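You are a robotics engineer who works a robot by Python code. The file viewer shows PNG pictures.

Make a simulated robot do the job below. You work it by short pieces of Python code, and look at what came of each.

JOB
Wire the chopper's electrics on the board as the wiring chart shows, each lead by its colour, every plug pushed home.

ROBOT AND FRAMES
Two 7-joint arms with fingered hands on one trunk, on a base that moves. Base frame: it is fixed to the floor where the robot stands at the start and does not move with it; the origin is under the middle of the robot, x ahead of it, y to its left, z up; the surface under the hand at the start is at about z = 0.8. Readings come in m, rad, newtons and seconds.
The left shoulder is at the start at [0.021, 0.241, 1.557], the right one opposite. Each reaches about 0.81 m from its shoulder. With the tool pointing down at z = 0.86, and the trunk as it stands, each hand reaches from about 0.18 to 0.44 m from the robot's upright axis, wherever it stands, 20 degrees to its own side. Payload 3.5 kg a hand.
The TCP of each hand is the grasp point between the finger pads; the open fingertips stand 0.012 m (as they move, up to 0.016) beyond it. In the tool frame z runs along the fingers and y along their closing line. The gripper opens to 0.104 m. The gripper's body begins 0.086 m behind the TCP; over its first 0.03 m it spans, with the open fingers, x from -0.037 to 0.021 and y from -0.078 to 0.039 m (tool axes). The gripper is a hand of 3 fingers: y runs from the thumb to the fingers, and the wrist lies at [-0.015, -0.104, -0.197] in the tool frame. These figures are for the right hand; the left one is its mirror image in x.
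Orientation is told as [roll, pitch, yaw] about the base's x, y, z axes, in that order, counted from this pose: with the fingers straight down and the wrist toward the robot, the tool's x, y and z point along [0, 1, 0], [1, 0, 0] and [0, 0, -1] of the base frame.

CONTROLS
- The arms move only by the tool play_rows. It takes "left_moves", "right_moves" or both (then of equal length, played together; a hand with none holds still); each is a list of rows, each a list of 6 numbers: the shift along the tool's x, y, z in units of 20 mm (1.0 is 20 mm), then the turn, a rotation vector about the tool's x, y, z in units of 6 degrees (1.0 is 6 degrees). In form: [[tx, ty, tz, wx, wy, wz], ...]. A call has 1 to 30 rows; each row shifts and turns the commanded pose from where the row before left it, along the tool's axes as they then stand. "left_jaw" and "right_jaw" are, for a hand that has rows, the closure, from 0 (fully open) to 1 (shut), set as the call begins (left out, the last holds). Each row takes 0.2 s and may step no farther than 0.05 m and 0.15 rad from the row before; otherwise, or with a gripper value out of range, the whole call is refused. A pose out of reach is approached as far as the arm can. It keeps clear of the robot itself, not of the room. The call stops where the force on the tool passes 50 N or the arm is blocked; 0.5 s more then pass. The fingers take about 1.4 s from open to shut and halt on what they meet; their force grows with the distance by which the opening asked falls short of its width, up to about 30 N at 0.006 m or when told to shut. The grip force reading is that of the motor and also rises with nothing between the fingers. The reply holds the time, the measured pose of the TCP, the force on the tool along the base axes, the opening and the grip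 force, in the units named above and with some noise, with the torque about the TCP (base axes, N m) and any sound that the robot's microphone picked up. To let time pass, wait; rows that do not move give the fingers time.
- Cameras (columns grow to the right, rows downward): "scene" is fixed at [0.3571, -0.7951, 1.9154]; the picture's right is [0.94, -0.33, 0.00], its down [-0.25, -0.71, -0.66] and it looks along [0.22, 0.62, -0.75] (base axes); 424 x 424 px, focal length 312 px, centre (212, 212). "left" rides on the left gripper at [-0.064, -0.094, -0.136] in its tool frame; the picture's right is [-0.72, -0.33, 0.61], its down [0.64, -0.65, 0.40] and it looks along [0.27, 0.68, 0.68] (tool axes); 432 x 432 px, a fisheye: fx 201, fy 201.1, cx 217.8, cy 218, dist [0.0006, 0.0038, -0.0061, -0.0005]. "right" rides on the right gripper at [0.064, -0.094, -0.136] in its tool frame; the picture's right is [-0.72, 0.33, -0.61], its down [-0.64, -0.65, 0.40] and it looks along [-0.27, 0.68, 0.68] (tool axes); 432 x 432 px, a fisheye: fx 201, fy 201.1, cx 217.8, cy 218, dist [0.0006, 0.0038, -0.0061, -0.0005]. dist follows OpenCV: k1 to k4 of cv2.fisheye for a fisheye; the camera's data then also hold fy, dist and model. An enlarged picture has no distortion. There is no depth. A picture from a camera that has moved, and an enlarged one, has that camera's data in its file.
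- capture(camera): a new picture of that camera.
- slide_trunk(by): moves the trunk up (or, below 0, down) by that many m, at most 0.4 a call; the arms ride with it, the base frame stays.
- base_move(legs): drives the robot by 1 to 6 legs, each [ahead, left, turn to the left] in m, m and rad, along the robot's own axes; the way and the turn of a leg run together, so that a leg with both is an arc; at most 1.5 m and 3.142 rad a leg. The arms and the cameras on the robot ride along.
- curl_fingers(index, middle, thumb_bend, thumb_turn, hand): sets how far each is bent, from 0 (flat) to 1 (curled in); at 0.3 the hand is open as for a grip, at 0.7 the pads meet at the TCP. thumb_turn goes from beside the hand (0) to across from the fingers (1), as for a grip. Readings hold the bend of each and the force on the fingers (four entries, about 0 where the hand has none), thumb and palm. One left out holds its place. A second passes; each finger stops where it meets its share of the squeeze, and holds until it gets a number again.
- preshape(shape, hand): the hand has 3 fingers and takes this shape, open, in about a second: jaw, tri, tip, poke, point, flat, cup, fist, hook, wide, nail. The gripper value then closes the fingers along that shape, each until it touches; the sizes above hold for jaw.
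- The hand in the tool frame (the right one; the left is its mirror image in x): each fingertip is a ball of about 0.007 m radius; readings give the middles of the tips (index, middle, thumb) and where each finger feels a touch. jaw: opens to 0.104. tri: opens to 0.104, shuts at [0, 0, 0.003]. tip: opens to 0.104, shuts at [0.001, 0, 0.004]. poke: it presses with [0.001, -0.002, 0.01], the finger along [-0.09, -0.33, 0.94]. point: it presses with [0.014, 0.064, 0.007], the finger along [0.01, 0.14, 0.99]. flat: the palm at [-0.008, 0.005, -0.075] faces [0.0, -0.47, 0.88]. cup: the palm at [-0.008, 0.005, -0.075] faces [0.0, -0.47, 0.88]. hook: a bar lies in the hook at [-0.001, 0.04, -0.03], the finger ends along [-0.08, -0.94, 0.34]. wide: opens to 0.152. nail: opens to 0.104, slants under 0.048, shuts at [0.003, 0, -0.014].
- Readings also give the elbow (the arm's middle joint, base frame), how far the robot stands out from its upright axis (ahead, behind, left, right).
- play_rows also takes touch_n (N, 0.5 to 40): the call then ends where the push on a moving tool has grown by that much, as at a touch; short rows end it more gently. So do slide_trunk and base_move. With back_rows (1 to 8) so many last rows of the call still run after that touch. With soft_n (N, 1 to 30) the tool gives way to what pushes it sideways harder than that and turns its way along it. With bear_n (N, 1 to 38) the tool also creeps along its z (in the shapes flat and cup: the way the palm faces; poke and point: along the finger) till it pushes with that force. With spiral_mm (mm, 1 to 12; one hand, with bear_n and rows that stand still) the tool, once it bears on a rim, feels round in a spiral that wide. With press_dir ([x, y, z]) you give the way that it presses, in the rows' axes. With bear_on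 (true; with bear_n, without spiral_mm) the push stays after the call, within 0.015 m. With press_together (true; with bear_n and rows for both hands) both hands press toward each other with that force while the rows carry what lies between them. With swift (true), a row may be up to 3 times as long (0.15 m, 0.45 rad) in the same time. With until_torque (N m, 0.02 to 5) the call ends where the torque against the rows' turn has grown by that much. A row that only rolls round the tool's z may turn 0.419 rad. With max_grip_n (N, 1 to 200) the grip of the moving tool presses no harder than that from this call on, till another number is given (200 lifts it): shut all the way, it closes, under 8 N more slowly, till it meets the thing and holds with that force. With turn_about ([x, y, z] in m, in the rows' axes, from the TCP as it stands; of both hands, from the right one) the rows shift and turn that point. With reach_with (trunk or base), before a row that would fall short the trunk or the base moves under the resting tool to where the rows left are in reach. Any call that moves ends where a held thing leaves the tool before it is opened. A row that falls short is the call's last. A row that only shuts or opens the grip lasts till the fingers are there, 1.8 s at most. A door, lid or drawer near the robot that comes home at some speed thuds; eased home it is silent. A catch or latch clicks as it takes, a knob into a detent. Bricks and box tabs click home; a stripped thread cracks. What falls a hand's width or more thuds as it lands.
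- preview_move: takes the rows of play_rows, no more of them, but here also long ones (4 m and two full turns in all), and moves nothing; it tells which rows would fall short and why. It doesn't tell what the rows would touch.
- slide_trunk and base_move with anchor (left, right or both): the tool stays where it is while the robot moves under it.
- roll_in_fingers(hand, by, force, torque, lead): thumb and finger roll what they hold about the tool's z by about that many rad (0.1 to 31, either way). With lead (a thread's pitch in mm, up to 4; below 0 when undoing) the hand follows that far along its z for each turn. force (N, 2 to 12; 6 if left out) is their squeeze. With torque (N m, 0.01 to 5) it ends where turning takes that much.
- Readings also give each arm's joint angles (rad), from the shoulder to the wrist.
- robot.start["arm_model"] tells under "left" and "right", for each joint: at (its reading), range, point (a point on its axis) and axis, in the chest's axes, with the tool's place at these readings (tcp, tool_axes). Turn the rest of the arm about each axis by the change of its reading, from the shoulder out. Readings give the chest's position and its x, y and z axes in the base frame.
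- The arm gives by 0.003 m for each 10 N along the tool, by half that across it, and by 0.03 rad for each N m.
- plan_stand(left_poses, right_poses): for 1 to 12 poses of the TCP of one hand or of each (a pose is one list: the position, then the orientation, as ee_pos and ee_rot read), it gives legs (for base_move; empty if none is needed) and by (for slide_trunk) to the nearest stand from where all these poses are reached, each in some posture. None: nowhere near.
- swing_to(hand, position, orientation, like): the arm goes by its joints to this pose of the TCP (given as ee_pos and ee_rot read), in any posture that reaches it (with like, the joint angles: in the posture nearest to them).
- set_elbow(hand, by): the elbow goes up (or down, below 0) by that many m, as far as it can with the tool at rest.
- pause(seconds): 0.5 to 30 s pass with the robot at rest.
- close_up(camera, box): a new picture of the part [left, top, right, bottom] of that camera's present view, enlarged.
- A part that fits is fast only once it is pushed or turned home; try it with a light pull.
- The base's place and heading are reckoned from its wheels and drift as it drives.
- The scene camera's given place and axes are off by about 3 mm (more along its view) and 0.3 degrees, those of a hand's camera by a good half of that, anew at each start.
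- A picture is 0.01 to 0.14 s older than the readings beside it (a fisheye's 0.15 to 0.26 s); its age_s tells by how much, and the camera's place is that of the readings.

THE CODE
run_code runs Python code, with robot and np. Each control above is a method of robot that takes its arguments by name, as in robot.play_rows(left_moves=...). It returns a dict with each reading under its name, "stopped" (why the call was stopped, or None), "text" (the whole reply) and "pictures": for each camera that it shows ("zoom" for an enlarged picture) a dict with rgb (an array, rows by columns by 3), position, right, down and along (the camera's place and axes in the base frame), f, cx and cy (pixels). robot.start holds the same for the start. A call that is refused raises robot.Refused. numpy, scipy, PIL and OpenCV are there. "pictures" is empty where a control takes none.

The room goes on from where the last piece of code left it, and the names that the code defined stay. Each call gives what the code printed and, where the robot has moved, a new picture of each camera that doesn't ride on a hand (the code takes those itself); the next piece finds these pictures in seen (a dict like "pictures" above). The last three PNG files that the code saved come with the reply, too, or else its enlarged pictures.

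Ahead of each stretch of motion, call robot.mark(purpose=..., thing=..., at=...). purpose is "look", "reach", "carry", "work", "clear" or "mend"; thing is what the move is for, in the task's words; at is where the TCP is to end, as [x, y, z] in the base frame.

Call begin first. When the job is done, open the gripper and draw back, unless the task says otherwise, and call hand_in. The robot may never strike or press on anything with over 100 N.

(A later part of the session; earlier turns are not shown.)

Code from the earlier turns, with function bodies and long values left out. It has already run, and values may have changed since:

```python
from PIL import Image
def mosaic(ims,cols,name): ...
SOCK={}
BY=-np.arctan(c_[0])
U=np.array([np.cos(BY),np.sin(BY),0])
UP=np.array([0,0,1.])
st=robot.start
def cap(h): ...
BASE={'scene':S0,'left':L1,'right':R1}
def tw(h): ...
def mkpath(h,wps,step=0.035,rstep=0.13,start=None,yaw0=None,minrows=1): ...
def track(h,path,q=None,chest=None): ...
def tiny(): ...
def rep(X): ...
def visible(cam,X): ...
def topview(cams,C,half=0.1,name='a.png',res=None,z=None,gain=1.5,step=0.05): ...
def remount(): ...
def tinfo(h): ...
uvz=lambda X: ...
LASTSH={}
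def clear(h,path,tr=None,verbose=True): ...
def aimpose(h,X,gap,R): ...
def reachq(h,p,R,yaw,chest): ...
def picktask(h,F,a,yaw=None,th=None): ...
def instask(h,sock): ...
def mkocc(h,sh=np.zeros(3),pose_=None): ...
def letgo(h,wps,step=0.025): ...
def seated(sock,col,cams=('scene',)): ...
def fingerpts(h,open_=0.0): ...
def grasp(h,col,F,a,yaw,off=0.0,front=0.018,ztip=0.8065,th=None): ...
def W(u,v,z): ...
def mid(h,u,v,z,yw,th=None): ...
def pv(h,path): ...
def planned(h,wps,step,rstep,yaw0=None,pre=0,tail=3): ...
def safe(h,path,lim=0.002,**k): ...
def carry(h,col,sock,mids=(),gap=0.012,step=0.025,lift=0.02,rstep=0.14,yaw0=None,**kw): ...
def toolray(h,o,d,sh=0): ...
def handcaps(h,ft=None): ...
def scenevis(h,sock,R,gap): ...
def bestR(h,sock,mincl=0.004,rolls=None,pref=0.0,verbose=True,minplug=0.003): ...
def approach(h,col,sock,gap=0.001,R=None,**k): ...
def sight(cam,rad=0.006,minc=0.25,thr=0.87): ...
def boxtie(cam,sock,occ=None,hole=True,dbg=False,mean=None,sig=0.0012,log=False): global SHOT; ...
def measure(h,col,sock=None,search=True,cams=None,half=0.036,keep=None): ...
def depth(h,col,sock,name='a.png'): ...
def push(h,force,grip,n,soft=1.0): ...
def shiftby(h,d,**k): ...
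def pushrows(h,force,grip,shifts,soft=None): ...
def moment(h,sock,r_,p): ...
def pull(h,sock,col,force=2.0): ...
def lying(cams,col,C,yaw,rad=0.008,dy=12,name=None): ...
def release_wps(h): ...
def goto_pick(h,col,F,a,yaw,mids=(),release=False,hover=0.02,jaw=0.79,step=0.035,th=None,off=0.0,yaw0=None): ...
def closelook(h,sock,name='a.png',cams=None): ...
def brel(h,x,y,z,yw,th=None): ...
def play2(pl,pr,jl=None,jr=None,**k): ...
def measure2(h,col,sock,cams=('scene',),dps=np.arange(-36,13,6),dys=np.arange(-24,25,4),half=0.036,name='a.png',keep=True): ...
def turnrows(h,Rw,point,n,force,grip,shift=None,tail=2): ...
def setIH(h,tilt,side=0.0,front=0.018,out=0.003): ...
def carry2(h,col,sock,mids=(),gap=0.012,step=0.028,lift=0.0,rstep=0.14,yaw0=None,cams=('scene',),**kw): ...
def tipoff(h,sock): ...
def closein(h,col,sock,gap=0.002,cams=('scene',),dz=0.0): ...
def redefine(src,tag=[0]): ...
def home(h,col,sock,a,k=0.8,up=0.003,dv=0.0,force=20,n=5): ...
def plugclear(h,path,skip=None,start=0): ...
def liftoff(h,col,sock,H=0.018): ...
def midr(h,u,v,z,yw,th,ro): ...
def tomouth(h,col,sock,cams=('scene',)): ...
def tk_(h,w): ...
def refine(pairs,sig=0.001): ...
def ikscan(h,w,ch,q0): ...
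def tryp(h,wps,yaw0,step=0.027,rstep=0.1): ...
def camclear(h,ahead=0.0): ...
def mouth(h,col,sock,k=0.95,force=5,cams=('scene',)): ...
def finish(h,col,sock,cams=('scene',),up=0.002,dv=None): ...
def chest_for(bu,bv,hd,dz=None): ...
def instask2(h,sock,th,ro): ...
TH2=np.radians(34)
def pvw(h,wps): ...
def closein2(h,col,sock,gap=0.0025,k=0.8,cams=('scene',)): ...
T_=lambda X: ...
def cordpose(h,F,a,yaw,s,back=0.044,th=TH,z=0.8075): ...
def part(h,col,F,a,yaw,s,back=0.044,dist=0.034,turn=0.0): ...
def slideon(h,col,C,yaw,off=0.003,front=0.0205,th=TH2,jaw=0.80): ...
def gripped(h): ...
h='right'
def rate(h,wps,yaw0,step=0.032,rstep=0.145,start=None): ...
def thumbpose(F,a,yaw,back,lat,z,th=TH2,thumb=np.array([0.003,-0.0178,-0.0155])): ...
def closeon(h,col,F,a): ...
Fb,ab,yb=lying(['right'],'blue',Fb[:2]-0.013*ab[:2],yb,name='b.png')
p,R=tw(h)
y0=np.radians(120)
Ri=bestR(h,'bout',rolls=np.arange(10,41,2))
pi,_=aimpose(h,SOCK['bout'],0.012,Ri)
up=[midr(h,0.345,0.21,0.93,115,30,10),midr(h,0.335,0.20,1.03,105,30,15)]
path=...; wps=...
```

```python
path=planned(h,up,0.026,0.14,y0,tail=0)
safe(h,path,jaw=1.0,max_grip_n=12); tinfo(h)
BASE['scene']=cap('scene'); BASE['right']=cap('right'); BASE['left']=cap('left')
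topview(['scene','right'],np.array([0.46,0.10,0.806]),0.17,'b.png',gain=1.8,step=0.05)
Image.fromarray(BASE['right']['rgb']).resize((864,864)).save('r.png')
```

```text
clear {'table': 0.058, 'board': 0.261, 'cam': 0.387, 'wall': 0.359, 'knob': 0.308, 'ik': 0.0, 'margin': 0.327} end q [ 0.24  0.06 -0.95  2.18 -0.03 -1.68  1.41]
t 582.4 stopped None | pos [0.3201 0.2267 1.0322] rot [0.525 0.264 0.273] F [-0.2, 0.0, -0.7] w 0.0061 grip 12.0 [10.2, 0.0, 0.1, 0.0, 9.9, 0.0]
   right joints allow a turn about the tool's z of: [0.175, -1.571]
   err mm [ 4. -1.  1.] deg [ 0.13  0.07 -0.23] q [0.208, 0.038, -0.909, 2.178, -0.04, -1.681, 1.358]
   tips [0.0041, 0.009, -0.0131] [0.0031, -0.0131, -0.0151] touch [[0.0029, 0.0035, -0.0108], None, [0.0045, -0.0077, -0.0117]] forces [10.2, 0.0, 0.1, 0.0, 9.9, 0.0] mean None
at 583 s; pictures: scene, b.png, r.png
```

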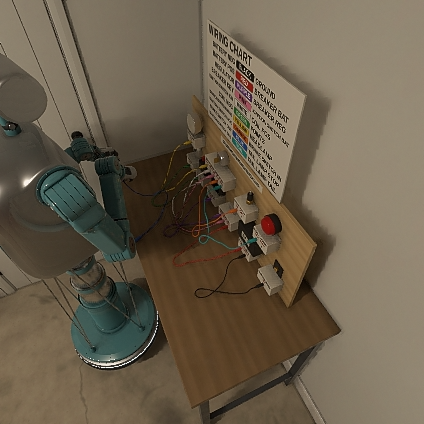

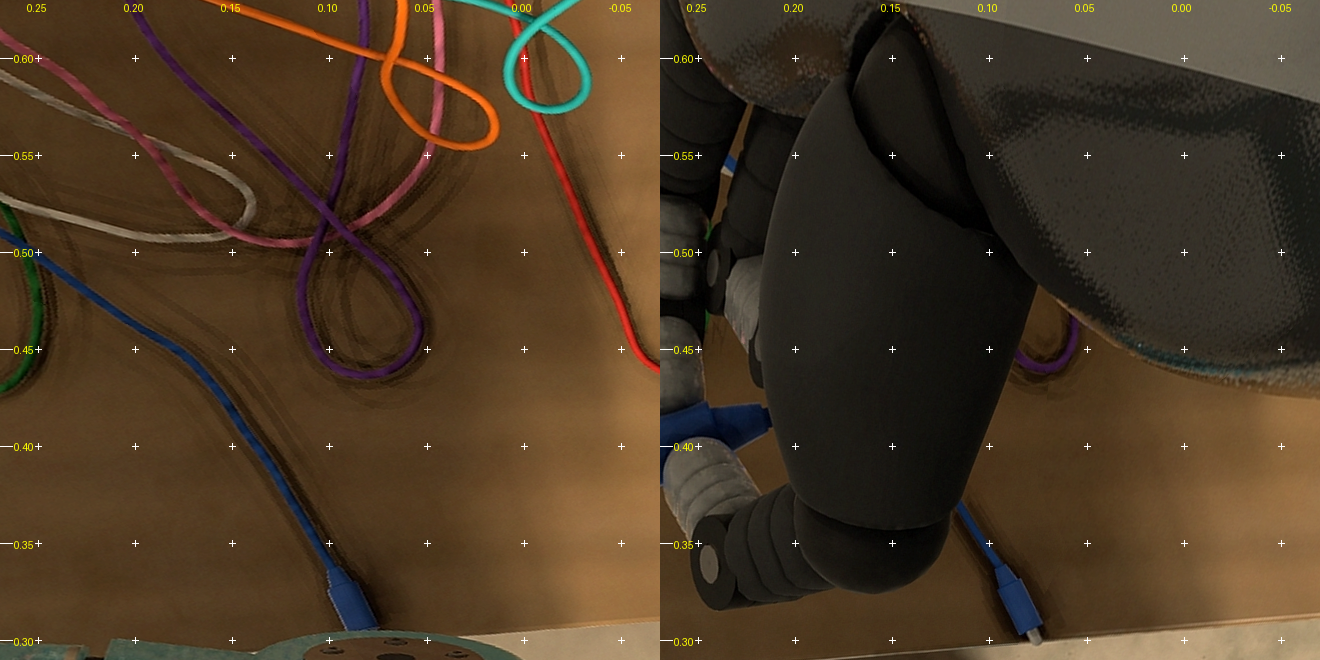

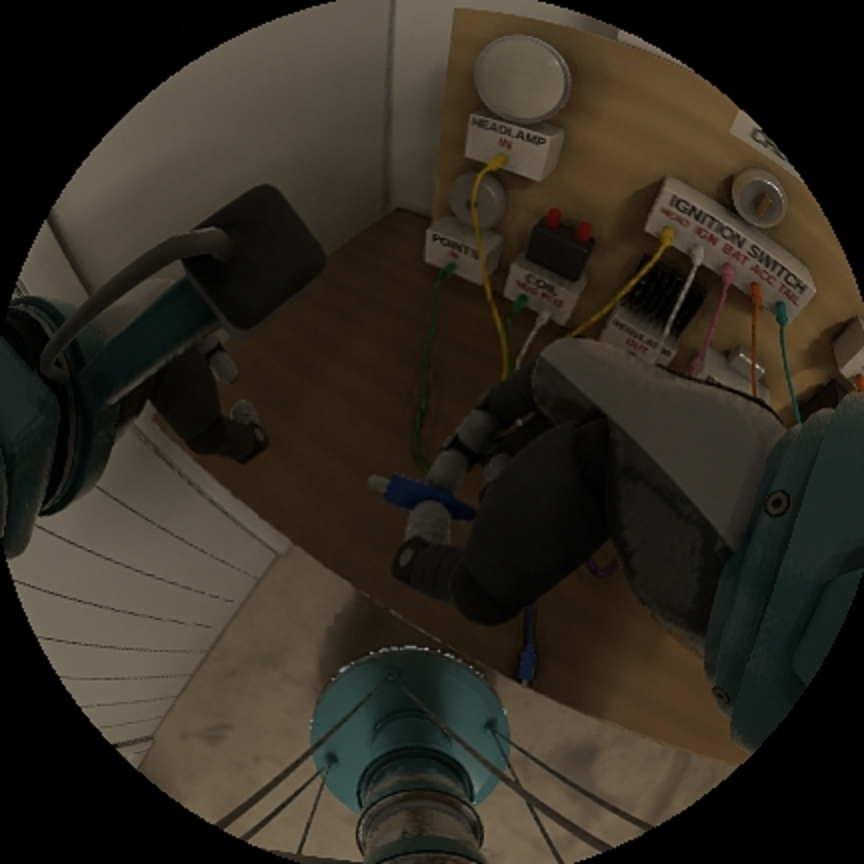

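```python
p,R=tw(h); y0=np.radians(105)
for w in [[(0.45,0.15,1.07,80,30,18),(0.52,0.0,1.075,45,30,22),(0.58,-0.13,1.06,15,30,22)],[(0.45,0.15,1.06,80,32,10),(0.52,0.0,1.06,45,32,15),(0.58,-0.13,1.05,15,30,20)],[(0.46,0.15,1.07,85,36,10),(0.53,0.01,1.075,50,36,15),(0.59,-0.13,1.06,15,34,20)]]:
    wps=[midr(h,*x) for x in w]+[(pi-0.022*U+0.003*UP,Ri,BY),(pi,Ri,BY)]
    path=mkpath(h,wps,0.03,0.14,yaw0=y0); print(rate(h,wps,y0,0.03,0.14)[0],pv(h,path)[:200],track(h,path)[-1][0].round(2))
tiny()
```

```text
{'n': 21, 'q6': 1.68, 'q4': 2.37, 'dq': 0.24, 'marg': 0.03, 'board': 0.038, 'cam': 0.074, 'ik': 0.031} every row is in reach [ 0.36 -0.07  0.33  1.88 -0.5  -1.73  1.69]
{'n': 20, 'q6': 1.68, 'q4': 2.35, 'dq': 0.12, 'marg': 0.15, 'board': 0.038, 'cam': 0.074, 'ik': 0.0} every row is in reach [ 0.37 -0.08  0.34  1.88 -0.51 -1.72  1.68]
{'n': 21, 'q6': 1.66, 'q4': 2.37, 'dq': 0.13, 'marg': 0.15, 'board': 0.038, 'cam': 0.074, 'ik': 0.0} every row is in reach [ 0.36 -0.08  0.34  1.88 -0.51 -1.73  1.68]
at 583 s; pictures: scene, t.png
```

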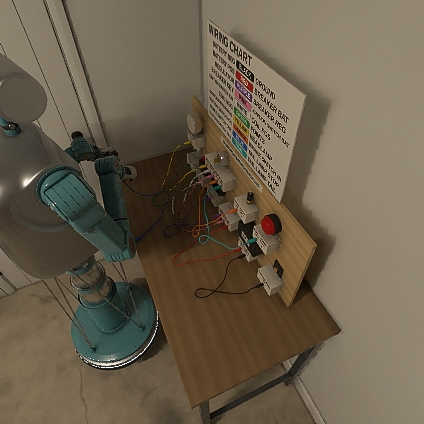

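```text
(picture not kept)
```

```python
mids=[midr(h,*x) for x in [(0.46,0.15,1.07,85,36,10),(0.53,0.01,1.075,50,36,15),(0.59,-0.13,1.06,15,34,20)]]
r_=carry2(h,'blue','bout',lift=0.0,mids=mids,rolls=np.arange(10,41,2),yaw0=y0,step=0.028)
print(np.round(uvz(tipoff(h,'bout'))*1e3,1))
topview(['scene'],np.array([0.44,0.03,0.806]),0.17,'b.png',gain=1.8,step=0.05)
```

```text
bout: hand tilt 29 roll 22 clearance 0.0138 to plugs 0.0035 plug pitch 0.4 scene sees 1.00
clear {'table': 0.188, 'board': 0.038, 'cam': 0.074, 'wall': 0.379, 'knob': 0.311, 'ik': 0.0, 'margin': 0.146} end q [ 0.37 -0.09  0.35  1.88 -0.51 -1.72  1.68]
t 588.3 stopped None | pos [ 0.6762 -0.1145  1.0195] rot [ 0.506  0.39  -1.499] F [1.1, 0.2, 0.2] w 0.006 grip 12.1 [10.1, 0.1, 0.1, 0.0, 9.8, 0.0]
   right joints allow a turn about the tool's z of: [3.142, -6.283]
   err mm [ 0.8  2.2 -2.6] deg [0.4  0.13 0.01] q [0.3, 0.267, 0.059, 1.876, -0.168, -1.848, 2.051]
   tips [0.0041, 0.009, -0.0131] [0.0031, -0.0131, -0.0151] touch [[0.0029, 0.004, -0.0108], None, [0.0037, -0.0075, -0.0121]] forces [10.1, 0.1, 0.1, 0.0, 9.8, 0.0] mean [0.33, -0.18, 0.05]
   cand 92 [78. 14.] tip-hole uvz [-9.7  2.3 -2.3] axis yaw,pitch [ 1.3 -0. ]
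   cand 92 [78. 14.] tip-hole uvz [-9.7  2.3 -2.3] axis yaw,pitch [ 1.3 -0. ]
   cand 92 [78. 14.] tip-hole uvz [-9.6  2.3 -2.3] axis yaw,pitch [1.3 0. ]
  plug ['right', 'scene'] shift [0.1 0.2 0.5] 0 tilt 29.8 side -2.1 front 19.3 off y 0.3 out 2.3
[-9.7  2.3 -2.3]
at 589 s; pictures: scene, a.png, b.png
```

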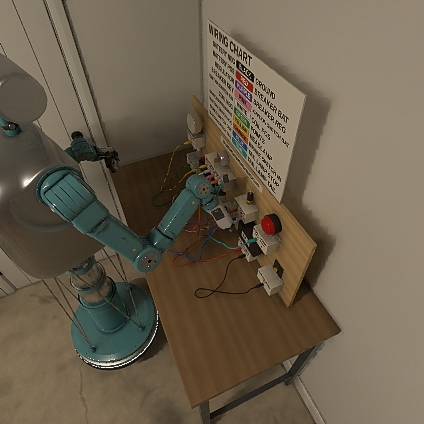

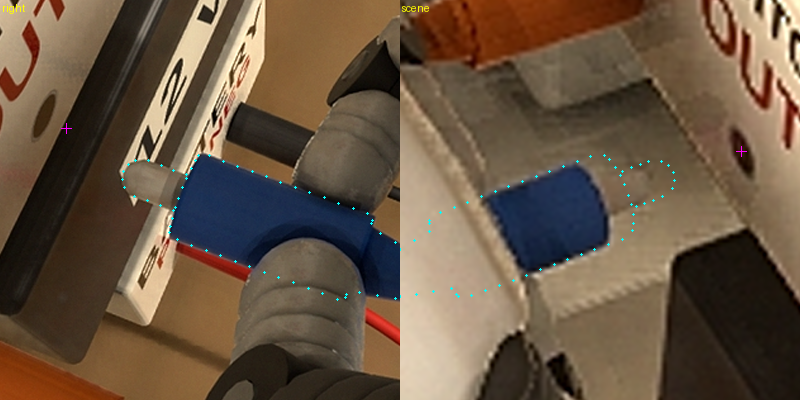

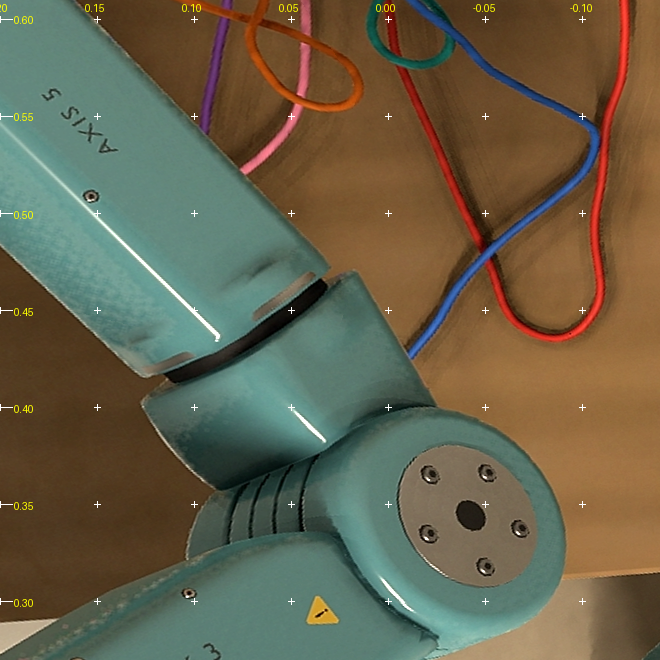

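```python
tiny()
```

```text
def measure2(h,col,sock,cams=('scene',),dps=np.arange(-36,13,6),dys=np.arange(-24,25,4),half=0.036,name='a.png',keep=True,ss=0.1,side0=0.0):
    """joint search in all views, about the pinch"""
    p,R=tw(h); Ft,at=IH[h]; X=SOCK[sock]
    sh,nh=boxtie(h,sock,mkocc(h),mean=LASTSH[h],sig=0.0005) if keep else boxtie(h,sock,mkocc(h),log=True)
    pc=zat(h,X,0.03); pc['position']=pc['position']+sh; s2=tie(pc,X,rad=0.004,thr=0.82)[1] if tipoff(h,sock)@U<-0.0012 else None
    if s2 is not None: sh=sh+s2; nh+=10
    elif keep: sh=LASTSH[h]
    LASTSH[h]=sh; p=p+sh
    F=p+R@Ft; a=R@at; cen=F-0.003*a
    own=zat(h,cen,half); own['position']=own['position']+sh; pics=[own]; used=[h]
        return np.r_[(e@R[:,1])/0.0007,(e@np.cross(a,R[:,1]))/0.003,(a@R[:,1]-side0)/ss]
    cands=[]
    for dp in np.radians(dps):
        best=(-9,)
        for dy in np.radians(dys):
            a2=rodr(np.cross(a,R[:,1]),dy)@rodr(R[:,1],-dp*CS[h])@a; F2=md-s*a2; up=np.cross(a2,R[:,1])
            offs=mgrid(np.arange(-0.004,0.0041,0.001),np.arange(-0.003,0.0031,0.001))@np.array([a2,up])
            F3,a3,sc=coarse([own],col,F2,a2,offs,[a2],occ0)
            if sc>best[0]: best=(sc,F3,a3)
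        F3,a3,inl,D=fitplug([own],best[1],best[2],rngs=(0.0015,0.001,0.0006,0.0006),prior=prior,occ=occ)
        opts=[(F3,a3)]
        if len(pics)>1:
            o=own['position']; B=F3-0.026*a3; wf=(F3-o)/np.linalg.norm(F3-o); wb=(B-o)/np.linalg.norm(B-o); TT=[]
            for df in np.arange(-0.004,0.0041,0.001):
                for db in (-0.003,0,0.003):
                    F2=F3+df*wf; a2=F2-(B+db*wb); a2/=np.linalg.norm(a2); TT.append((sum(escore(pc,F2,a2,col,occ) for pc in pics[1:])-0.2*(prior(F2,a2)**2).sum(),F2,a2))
at 589 s; pictures: t.png
```

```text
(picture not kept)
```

```python
LASTSH[h]=np.array([-0.003,0.0006,-0.0003])
BASE['scene']=cap('scene'); BASE['right']=cap('right')
F_,a_=measure2(h,'blue','bout',cams=('scene',),dps=np.arange(-12,13,6),dys=np.arange(-8,9,4),keep=True)
print(np.round(uvz(tipoff(h,'bout'))*1e3,1))
```

```text
cand 108 [77. 31.] tip-hole uvz [-13.3   2.6  -2.9] axis yaw,pitch [ 1.4 -0. ]
   cand 108 [77. 31.] tip-hole uvz [-13.3   2.6  -2.9] axis yaw,pitch [ 1.3 -0.1]
   cand 108 [77. 31.] tip-hole uvz [-13.3   2.6  -2.9] axis yaw,pitch [ 1.3 -0. ]
  plug ['right', 'scene'] shift [-3.3  0.2 -0.2] 10 tilt 29.8 side -2.2 front 19.1 off y 0.2 out 2.2
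[-13.3   2.6  -2.9]
at 589 s; pictures: a.png
```

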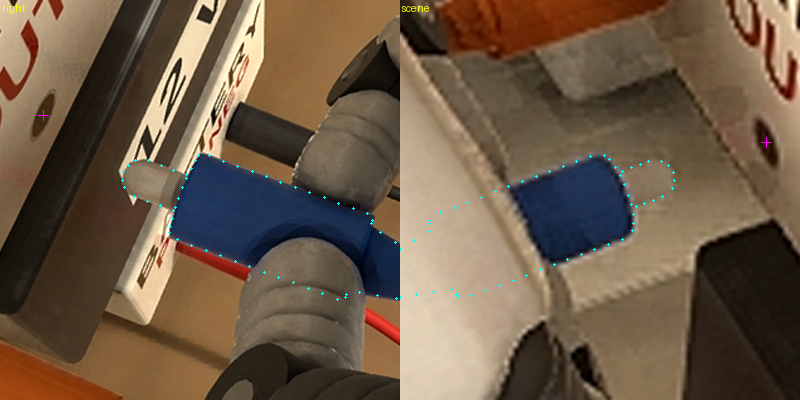

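```python
F_,a_=closein2(h,'blue','bout',gap=0.0025)
print(np.round(uvz(tipoff(h,'bout'))*1e3,1))
closelook(h,'bout',name='b.png')
```

```text
clearance when home 0.0163 every row is in reach
   cand 109 [76. 34.] tip-hole uvz [-3.3 -0.5  0.3] axis yaw,pitch [0.4 0.1]
   cand 109 [76. 34.] tip-hole uvz [-3.3 -0.5  0.3] axis yaw,pitch [0.4 0.1]
   cand 109 [76. 34.] tip-hole uvz [-3.3 -0.5  0.3] axis yaw,pitch [0.4 0.1]
  plug ['right', 'scene'] shift [-3.2  1.2 -0.2] 10 tilt 29.6 side -2.2 front 19.5 off y 0.6 out 2.6
[-3.3 -0.5  0.3]
at 590 s; pictures: scene, a.png, b.png
```

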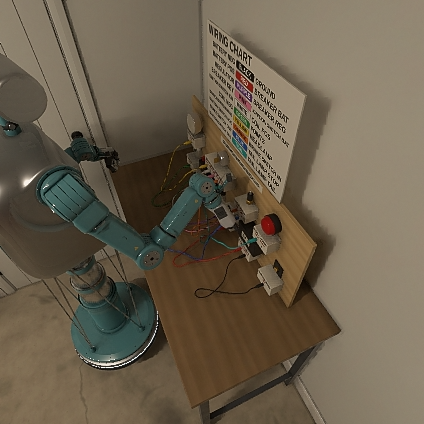

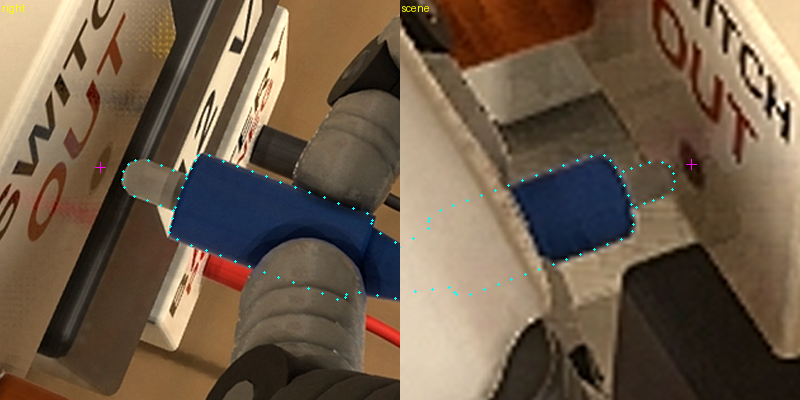

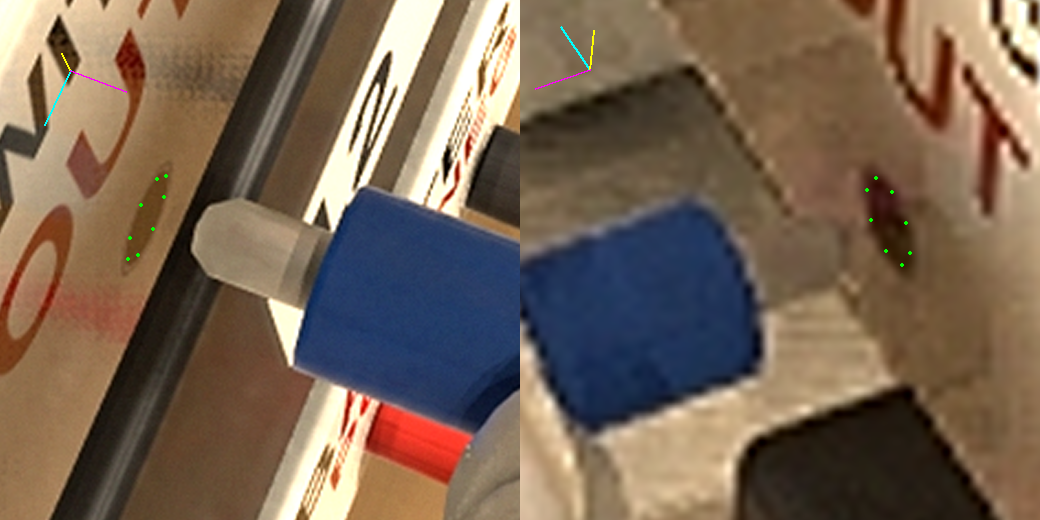

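```python
F_,a_=mouth(h,'blue','bout')
print(np.round(uvz(tipoff(h,'bout'))*1e3,1))
closelook(h,'bout',name='b.png')
```

```text
push 5 N: moved uvz [ 3.7  1.8 -0.2] F [-2.  -0.4 -0.4] mean [-0.8  0.3  0. ] grip 9.6 touch [[0.0031, 0.005, -0.0102], None, [0.0036, -0.0081, -0.0111]] [] None
   cand 100 [66. 37.] tip-hole uvz [ 0.7  1.2 -0.8] axis yaw,pitch [1.2 2.5]
   cand 100 [66. 37.] tip-hole uvz [ 0.7  1.2 -0.8] axis yaw,pitch [1.2 2.6]
   cand 100 [66. 37.] tip-hole uvz [ 0.6  1.2 -0.9] axis yaw,pitch [1.2 2.5]
  plug ['right', 'scene'] shift [-3.2  1.2 -0.2] 0 tilt 27.7 side -3.9 front 19.7 off y 1.7 out 4.2
   touch uvz [[-28.3, -4.3, -3.6], [-27.9, 7.4, 2.4]] F uvz [-0.8  0.3  0. ] torque [0.0, -0.06, 0.01]
[ 0.7  1.2 -0.8]
at 591 s; pictures: scene, a.png, b.png
```

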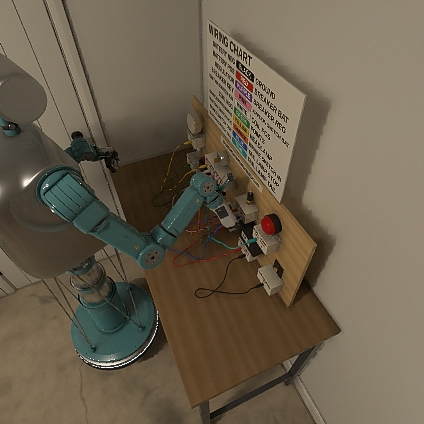

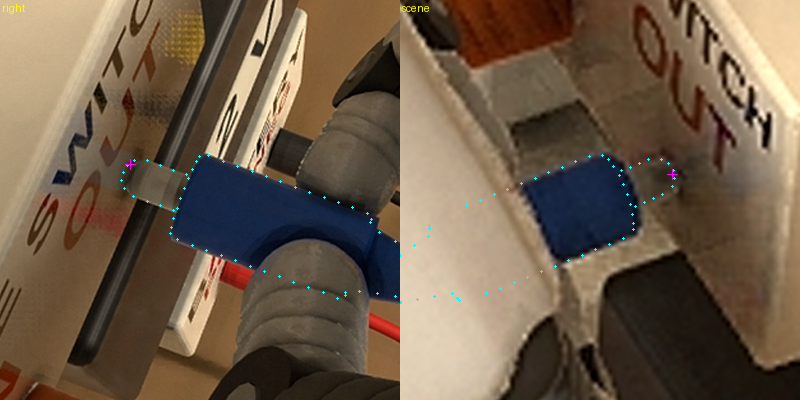

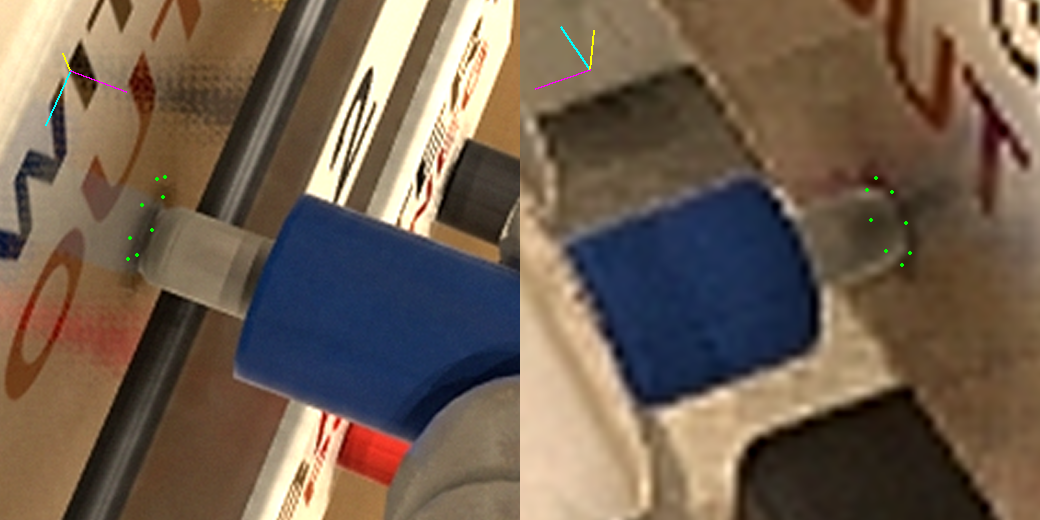

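```python
ok=home(h,'blue','bout',a_,up=0.0018,dv=0.0); print(ok)
closelook(h,'bout',name='b.png')
```

```text
turned [-0.4  0.4 -1. ] F [-12.3   0.7  -1.6] grip 26.7 ['heard: snap'] None
  gap -1.0 mm, aside 0.0, angle 0, score 59 | pinch uvz [-19.3  -0.8   1.9]
   touch uvz [[-17.5, -5.8, -2.8], [-16.0, 5.1, 1.0]] F uvz [-9.8  0.8 -1.6] torque [0.0, -0.18, -0.03]
  pull: F 3.1 moved mm -4.7 [] None
True
at 594 s; pictures: scene, a.png, b.png
```

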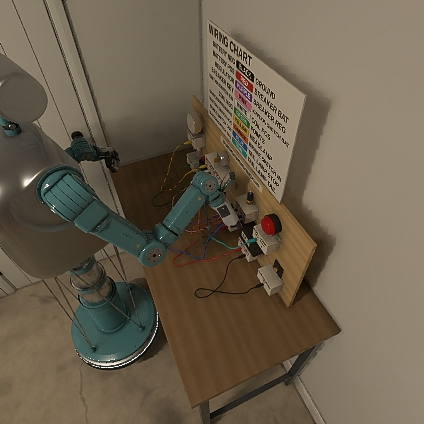

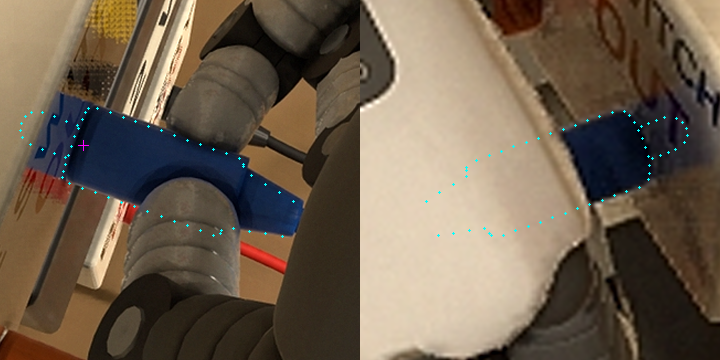

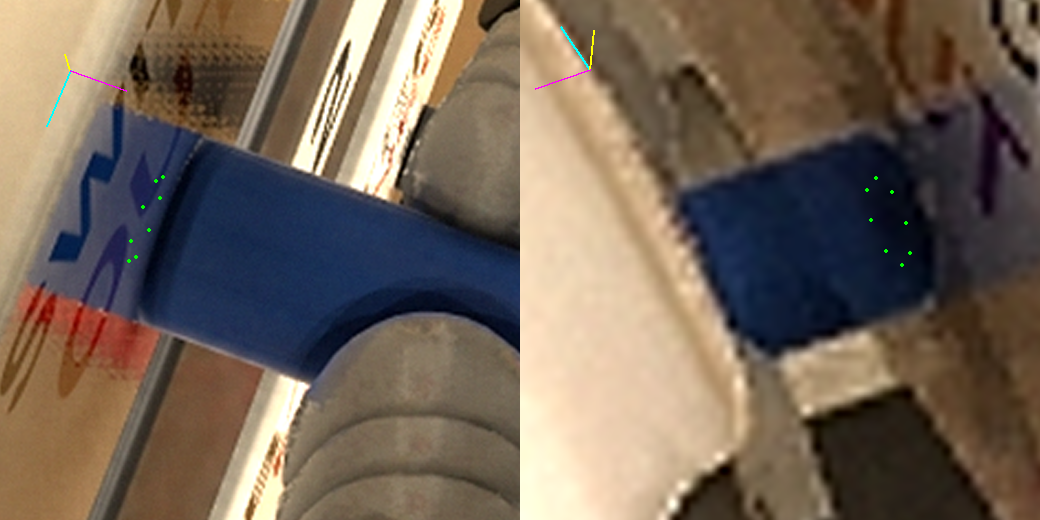

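```python
BASE['scene']=cap('scene'); BASE['right']=cap('right'); BASE['left']=cap('left')
print([ (c,visible(c,np.array([0.38,0.02,0.806]))) for c in ('left','right')])
topview(['scene','right','left'],np.array([0.41,0.0,0.806]),0.13,'b.png',gain=1.8,step=0.05)
mosaic([Image.fromarray(BASE[c]['rgb']).resize((640,640)) for c in ('left','right')],2,'r.png')
```

```text
[('left', np.False_), ('right', np.True_)]
at 594 s; pictures: b.png, r.png
```

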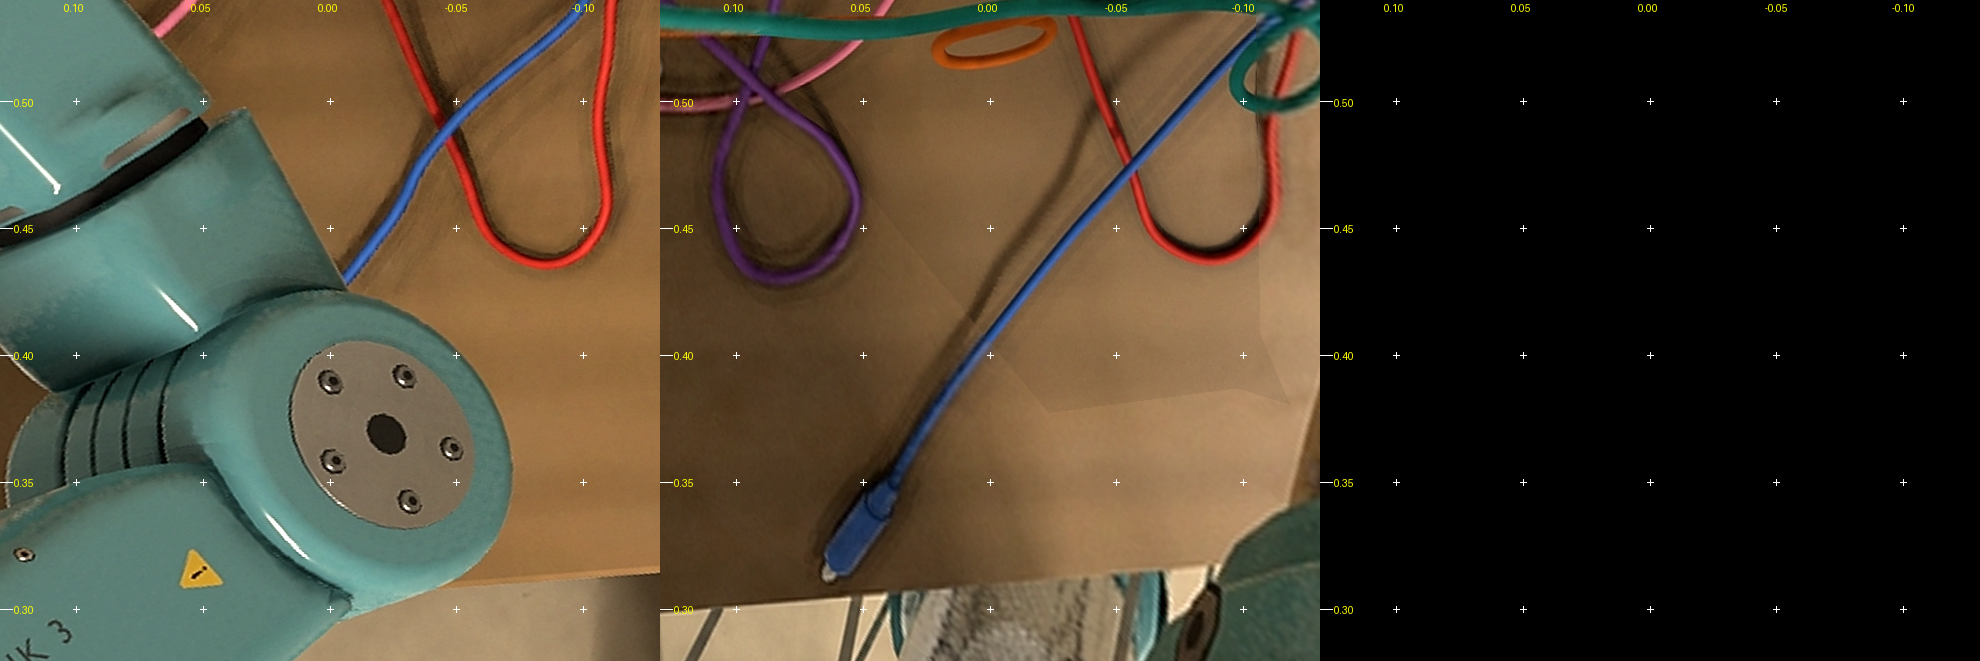

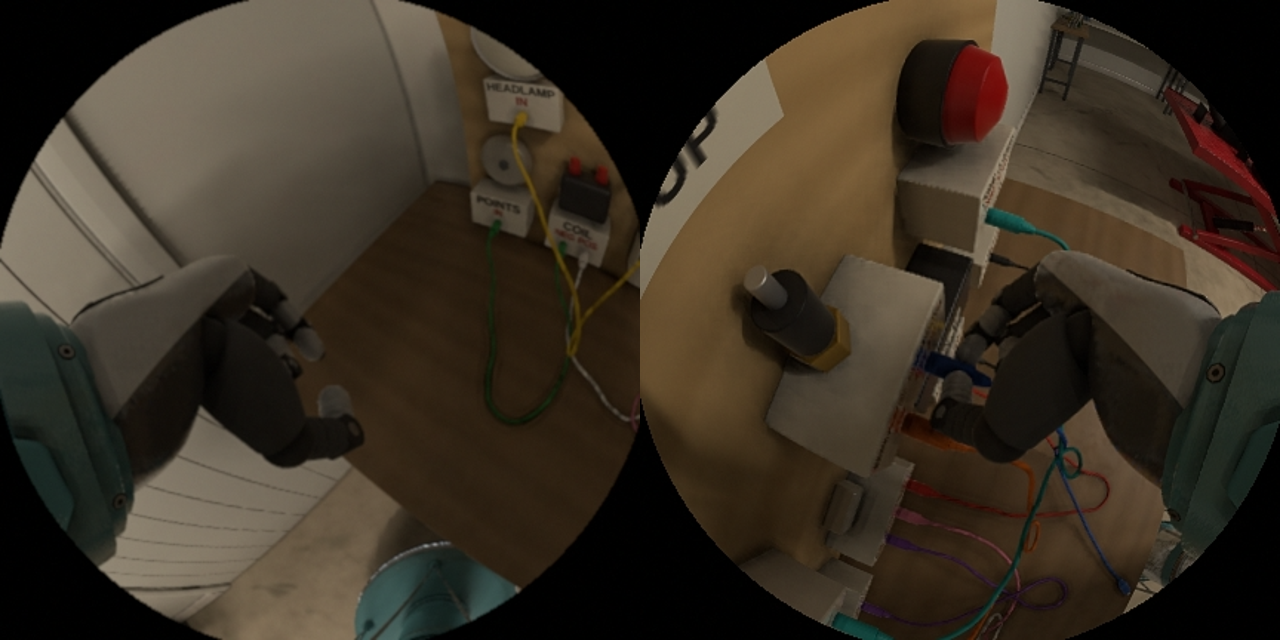

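```python
Fb,ab,yb=lying(['right'],'blue',np.array([0.330,0.053]),np.radians(147),rad=0.01,name='b.png')
_,pg,Rg,_=picktask(h,Fb,ab,yb,TH2)
for m2,m3 in [((0.50,-0.13,1.0,55,30,22),(0.41,-0.04,0.91,110,30,22)),((0.50,-0.13,0.99,55,30,15),(0.41,-0.04,0.90,110,30,10)),((0.51,-0.13,1.0,60,30,28),(0.42,-0.04,0.92,120,30,28))]:
    mids=[midr(h,0.595,-0.18,1.055,12,30,20),midr(h,*m2),midr(h,*m3)]
    wps=release_wps(h)+mids+[(pg+0.05*UP,Rg,yb),(pg+0.02*UP,Rg,yb),(pg,Rg,yb)]
    path=mkpath(h,wps,0.035,0.145,yaw0=BY)
    print(rate(h,wps,BY,0.035)[0],pv(h,path)[:330]); print(track(h,path)[-1][0].round(2))
```

```text
lying blue ['right'] (0.57, [0.98]) F [0.3223 0.0585 0.8061] yaw 144.4
{'n': 24, 'q6': 0.27, 'q4': 2.41, 'dq': 0.21, 'marg': 0.1, 'board': 0.016, 'cam': 0.063, 'ik': 0.0} every row is in reach
[ 0.07  0.7  -1.02  1.59  1.2  -0.27 -0.07]
{'n': 23, 'q6': 0.21, 'q4': 2.42, 'dq': 0.2, 'marg': 0.1, 'board': 0.016, 'cam': 0.063, 'ik': 0.0} every row is in reach
[ 0.14  0.73 -1.13  1.59  1.16 -0.21  0.04]
{'n': 25, 'q6': 0.26, 'q4': 2.37, 'dq': 0.19, 'marg': 0.14, 'board': 0.016, 'cam': 0.063, 'ik': 0.0} every row is in reach
[ 0.08  0.71 -1.04  1.59  1.2  -0.26 -0.05]
at 594 s; pictures: scene, b.png
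```

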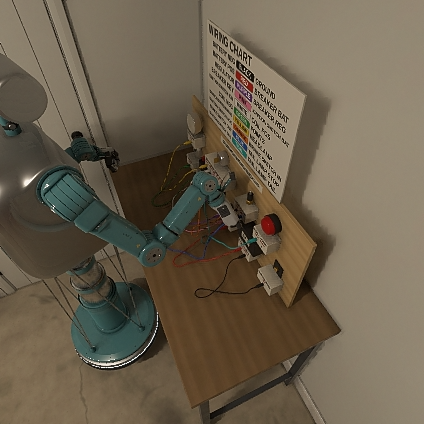

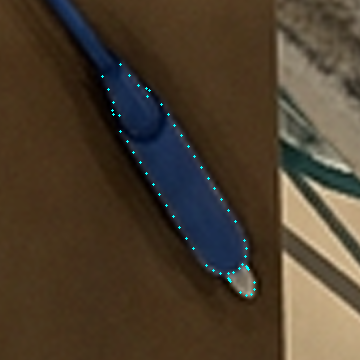

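```python
robot.mark(purpose='clear',thing='blue plug in brake switch OUT',at=rep(release_wps(h)[1][0]))
goto_pick(h,'blue',Fb,ab,yb,mids=mids,release=True,th=TH2,jaw=0.785,step=0.035,hover=0.023)
print(st['stopped'],st['right_joint angles'],st['right_gripper_width'])
BASE['scene']=cap('scene'); BASE['right']=cap('right')
Fb,ab,yb=lying(['right'],'blue',Fb[:2]-0.013*ab[:2],yb,rad=0.012,name='b.png')
im=seated('bout','blue')
topview(['scene','right'],np.array([0.34,0.05,0.806]),0.06,'c.png',gain=1.8,step=0.02)
```

```text
clear {'table': 0.02, 'board': 0.016, 'cam': 0.063, 'wall': 0.524, 'knob': 0.488, 'ik': 0.0, 'margin': 0.144} end q [ 0.03  0.73 -0.95  1.7   1.06 -0.34  0.07]
t 600.5 stopped None | pos [0.3317 0.0542 0.8176] rot [ 0.594 -0.004  0.962] F [0.4, 0.2, 0.7] w 0.0222 grip 0.0 [0.0, 0.0, 0.0, 0.0, 0.0, 0.1]
   right joints allow a turn about the tool's z of: [0.873, -2.967]
   err mm [-1.1  0.6  0.2] deg [0.19 0.03 0.01] q [-0.237, 0.48, -0.478, 1.71, 1.087, -0.658, -0.281]
None [-0.237, 0.48, -0.478, 1.71, 1.087, -0.658, -0.281] 0.0222
  lying blue ['right'] (0.61, [0.75]) F [0.3243 0.0596 0.8061] yaw 143.9
  gap mm bout [('scene', -1.0, 58)]
at 601 s; pictures: scene, b.png, c.png
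```

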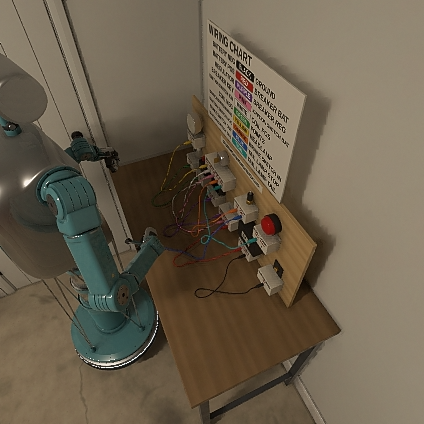

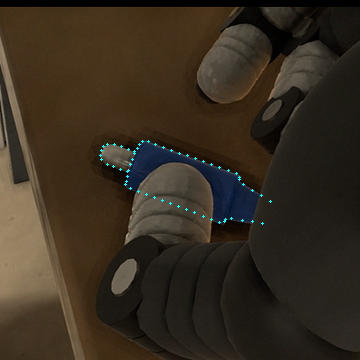

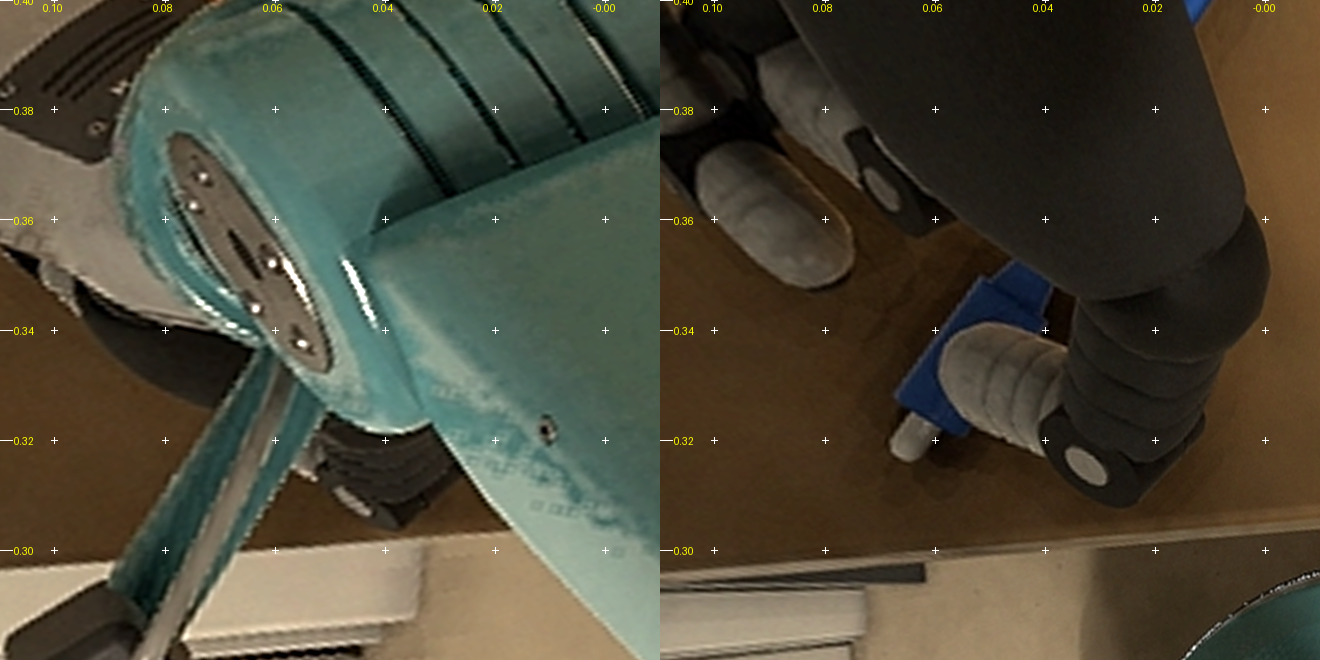

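```python
r_=grasp(h,'blue',Fb,ab,yb,0.0,front=0.0205,ztip=0.807,th=TH2)
print(gripped(h))
fr=None
setIH(h,29,-1,0.019,0.003)
p,R=tw(h)
Ri=bestR(h,'stop',rolls=np.arange(10,41,2)); pi,_=aimpose(h,SOCK['stop'],0.012,Ri)
for m1,m2 in [((0.40,-0.07,0.90,115,30,25),(0.51,-0.24,1.0,50,30,25)),((0.41,-0.08,0.89,110,30,20),(0.52,-0.25,0.99,45,30,22)),((0.42,-0.07,0.90,115,30,30),(0.53,-0.24,1.0,50,30,28))]:
    mids=[midr(h,*m1),midr(h,*m2)]
    wps=[(p+0.024*UP,R,yb)]+mids+[(pi-0.022*U+0.003*UP,Ri,BY),(pi,Ri,BY)]
    print(rate(h,wps,yb,0.032,0.14)); clear(h,mkpath(h,wps,0.032,0.14,yaw0=yb))
```

```text
down: err [-0.1 -0.7  1. ] F [-0.1, 0.3, 0.2] [0.0, 0.0, 0.0, 0.0, 0.0, 0.0] tips z [0.808, 0.808]
   tips [0.0028, 0.0104, -0.014] [0.0032, -0.013, -0.0159] touch [[0.0017, 0.0065, -0.0117], None, [0.0022, -0.008, -0.0138]] forces [7.1, 0.1, 0.0, 0.0, 5.7, 0.0] mean [-0.61, -0.53, 3.49]
  closed: w 0.0081 tips z [0.8063, 0.8082]
  plug ['right'] [83] shift [0. 0. 0.] 0 tip(tool) [27.  -2.7  1.5] own-only [27.  -2.7  1.5] tilt 34.6 side -0.8 front 18.4 off y -1.0 out 0.6 F z 0.8072
True
  stop: hand tilt 29 roll 22 clearance 0.0142 to plugs 0.0034 plug pitch 0.4 scene sees 1.00
({'n': 24, 'q6': 0.6, 'q4': 2.29, 'dq': 0.24, 'marg': 0.23, 'board': 0.038, 'cam': 0.063, 'ik': 0.0}, 'every row is in reach')
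clear {'table': -0.003, 'board': 0.038, 'cam': 0.063, 'wall': 0.524, 'knob': 0.499, 'ik': 0.0, 'margin': 0.226} end q [ 0.08  0.58  0.33  1.85  0.19 -1.69  1.98]
({'n': 23, 'q6': 0.6, 'q4': 2.27, 'dq': 0.23, 'marg': 0.24, 'board': 0.038, 'cam': 0.063, 'ik': 0.0}, 'every row is in reach')
clear {'table': -0.003, 'board': 0.038, 'cam': 0.063, 'wall': 0.524, 'knob': 0.502, 'ik': 0.0, 'margin': 0.241} end q [ 0.11  0.52  0.37  1.85  0.14 -1.7   1.9 ]
({'n': 24, 'q6': 0.6, 'q4': 2.19, 'dq': 0.24, 'marg': 0.31, 'board': 0.038, 'cam': 0.063, 'ik': 0.0}, 'every row is in reach')
clear {'table': -0.003, 'board': 0.038, 'cam': 0.063, 'wall': 0.524, 'knob': 0.5, 'ik': 0.0, 'margin': 0.312} end q [ 0.06  0.64  0.29  1.85  0.25 -1.68  2.04]
at 604 s; pictures: scene, a.png
```

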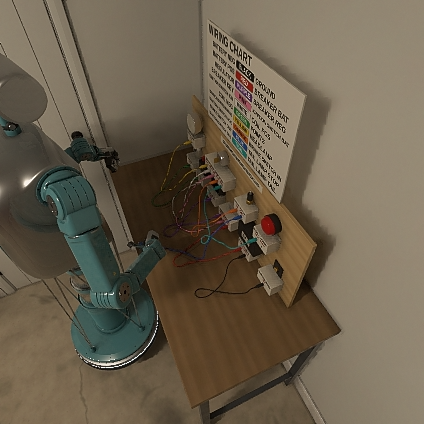

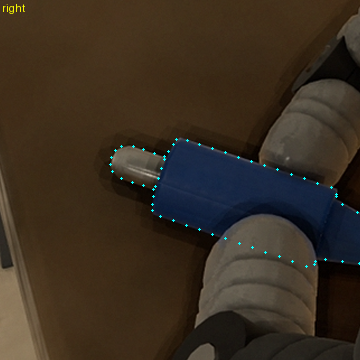

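```python
mids=[midr(h,0.41,-0.08,0.90,112,30,23),midr(h,0.52,-0.25,1.0,47,30,24)]
r_=carry2(h,'blue','stop',lift=0.024,mids=mids,rolls=np.arange(10,41,2),yaw0=yb,step=0.03)
print(np.round(uvz(tipoff(h,'stop'))*1e3,1))
```

```text
stop: hand tilt 29 roll 22 clearance 0.0142 to plugs 0.0034 plug pitch 0.4 scene sees 1.00
clear {'table': -0.003, 'board': 0.038, 'cam': 0.063, 'wall': 0.524, 'knob': 0.499, 'ik': 0.0, 'margin': 0.243} end q [ 0.11  0.52  0.37  1.85  0.14 -1.7   1.9 ]
t 609.3 stopped None | pos [ 0.688  -0.2645  1.0252] rot [ 0.512  0.387 -1.497] F [-0.4, -0.5, 0.2] w 0.0056 grip 11.8 [10.1, 0.0, 0.0, 0.0, 9.7, 0.0]
   right joints allow a turn about the tool's z of: [1.222, -6.283]
   err mm [ 0.9 -2.8  0.5] deg [ 0.24 -0.25 -0.05] q [0.113, 0.524, 0.372, 1.845, 0.143, -1.696, 1.906]
   tips [0.0054, 0.0093, -0.014] [0.0032, -0.013, -0.0159] touch [[0.0048, 0.004, -0.011], None, [0.003, -0.0083, -0.0108]] forces [10.1, 0.0, 0.0, 0.0, 9.7, 0.0] mean [0.58, -0.31, -0.22]
   cand 95 [80. 17.] tip-hole uvz [-11.3  -0.4   6.3] axis yaw,pitch [2.6 7.8]
   cand 93 [78. 16.] tip-hole uvz [-11.1  -0.5   6. ] axis yaw,pitch [2.3 6.5]
   cand 93 [78. 16.] tip-hole uvz [-11.1  -0.5   5.9] axis yaw,pitch [2.3 6.3]
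  plug ['right', 'scene'] shift [0.2 0.4 0. ] 0 tilt 23.4 side -6.2 front 18.6 off y -0.8 out 1.7
[-11.3  -0.4   6.3]
at 610 s; pictures: scene, a.png
```

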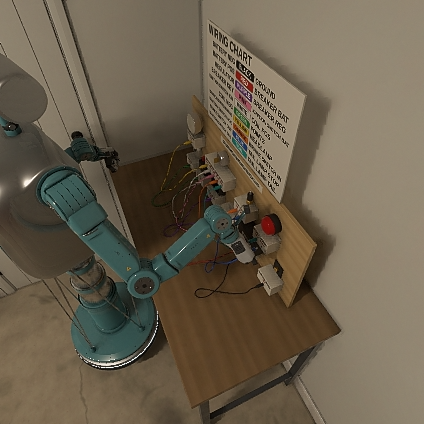

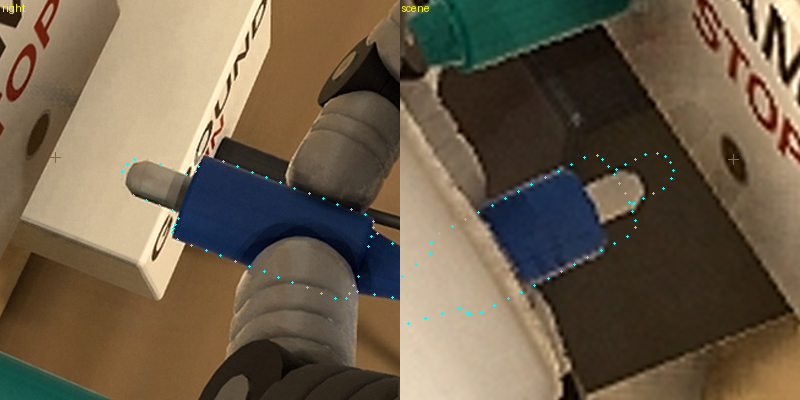

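```python
LASTSH[h]=np.array([-0.0038,0.0015,-0.0009]); setIH(h,28,-2,0.0185,0.003)
BASE['scene']=cap('scene'); BASE['right']=cap('right')
F_,a_=measure2(h,'blue','stop',cams=('scene',),dps=np.arange(-12,13,6),dys=np.arange(-8,9,4),keep=True)
print(np.round(uvz(tipoff(h,'stop'))*1e3,1))
```

```text
cand 118 [77. 42.] tip-hole uvz [-14.8   1.    2.6] axis yaw,pitch [2.4 6.7]
   cand 117 [76. 43.] tip-hole uvz [-14.8   1.    2.5] axis yaw,pitch [2.4 6.6]
   cand 117 [76. 43.] tip-hole uvz [-14.8   1.    2.5] axis yaw,pitch [2.4 6.7]
  plug ['right', 'scene'] shift [-3.6  2.2 -0.7] 10 tilt 24.2 side -5.6 front 18.4 off y 0.5 out 3.6
[-14.8   1.    2.6]
at 610 s; pictures: a.png
```

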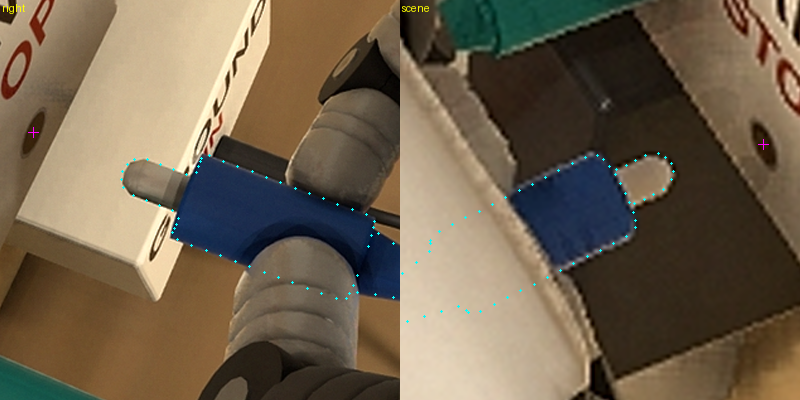

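```python
F_,a_=closein2(h,'blue','stop',gap=0.0025,k=0.8)
print(np.round(uvz(tipoff(h,'stop'))*1e3,1))
closelook(h,'stop',name='b.png')
```

```text
clearance when home 0.0131 every row is in reach
   cand 102 [75. 30.] tip-hole uvz [-2.2  0.6 -2.7] axis yaw,pitch [-1.3 -2.4]
   cand 102 [75. 30.] tip-hole uvz [-2.1  0.6 -2.8] axis yaw,pitch [-1.2 -2.1]
   cand 102 [75. 30.] tip-hole uvz [-2.1  0.6 -2.9] axis yaw,pitch [-1.2 -2. ]
  plug ['right', 'scene'] shift [-3.6  2.2 -0.7] 0 tilt 26.8 side -2.6 front 19.0 off y 1.2 out 4.1
[-2.2  0.6 -2.7]
at 611 s; pictures: scene, a.png, b.png
```

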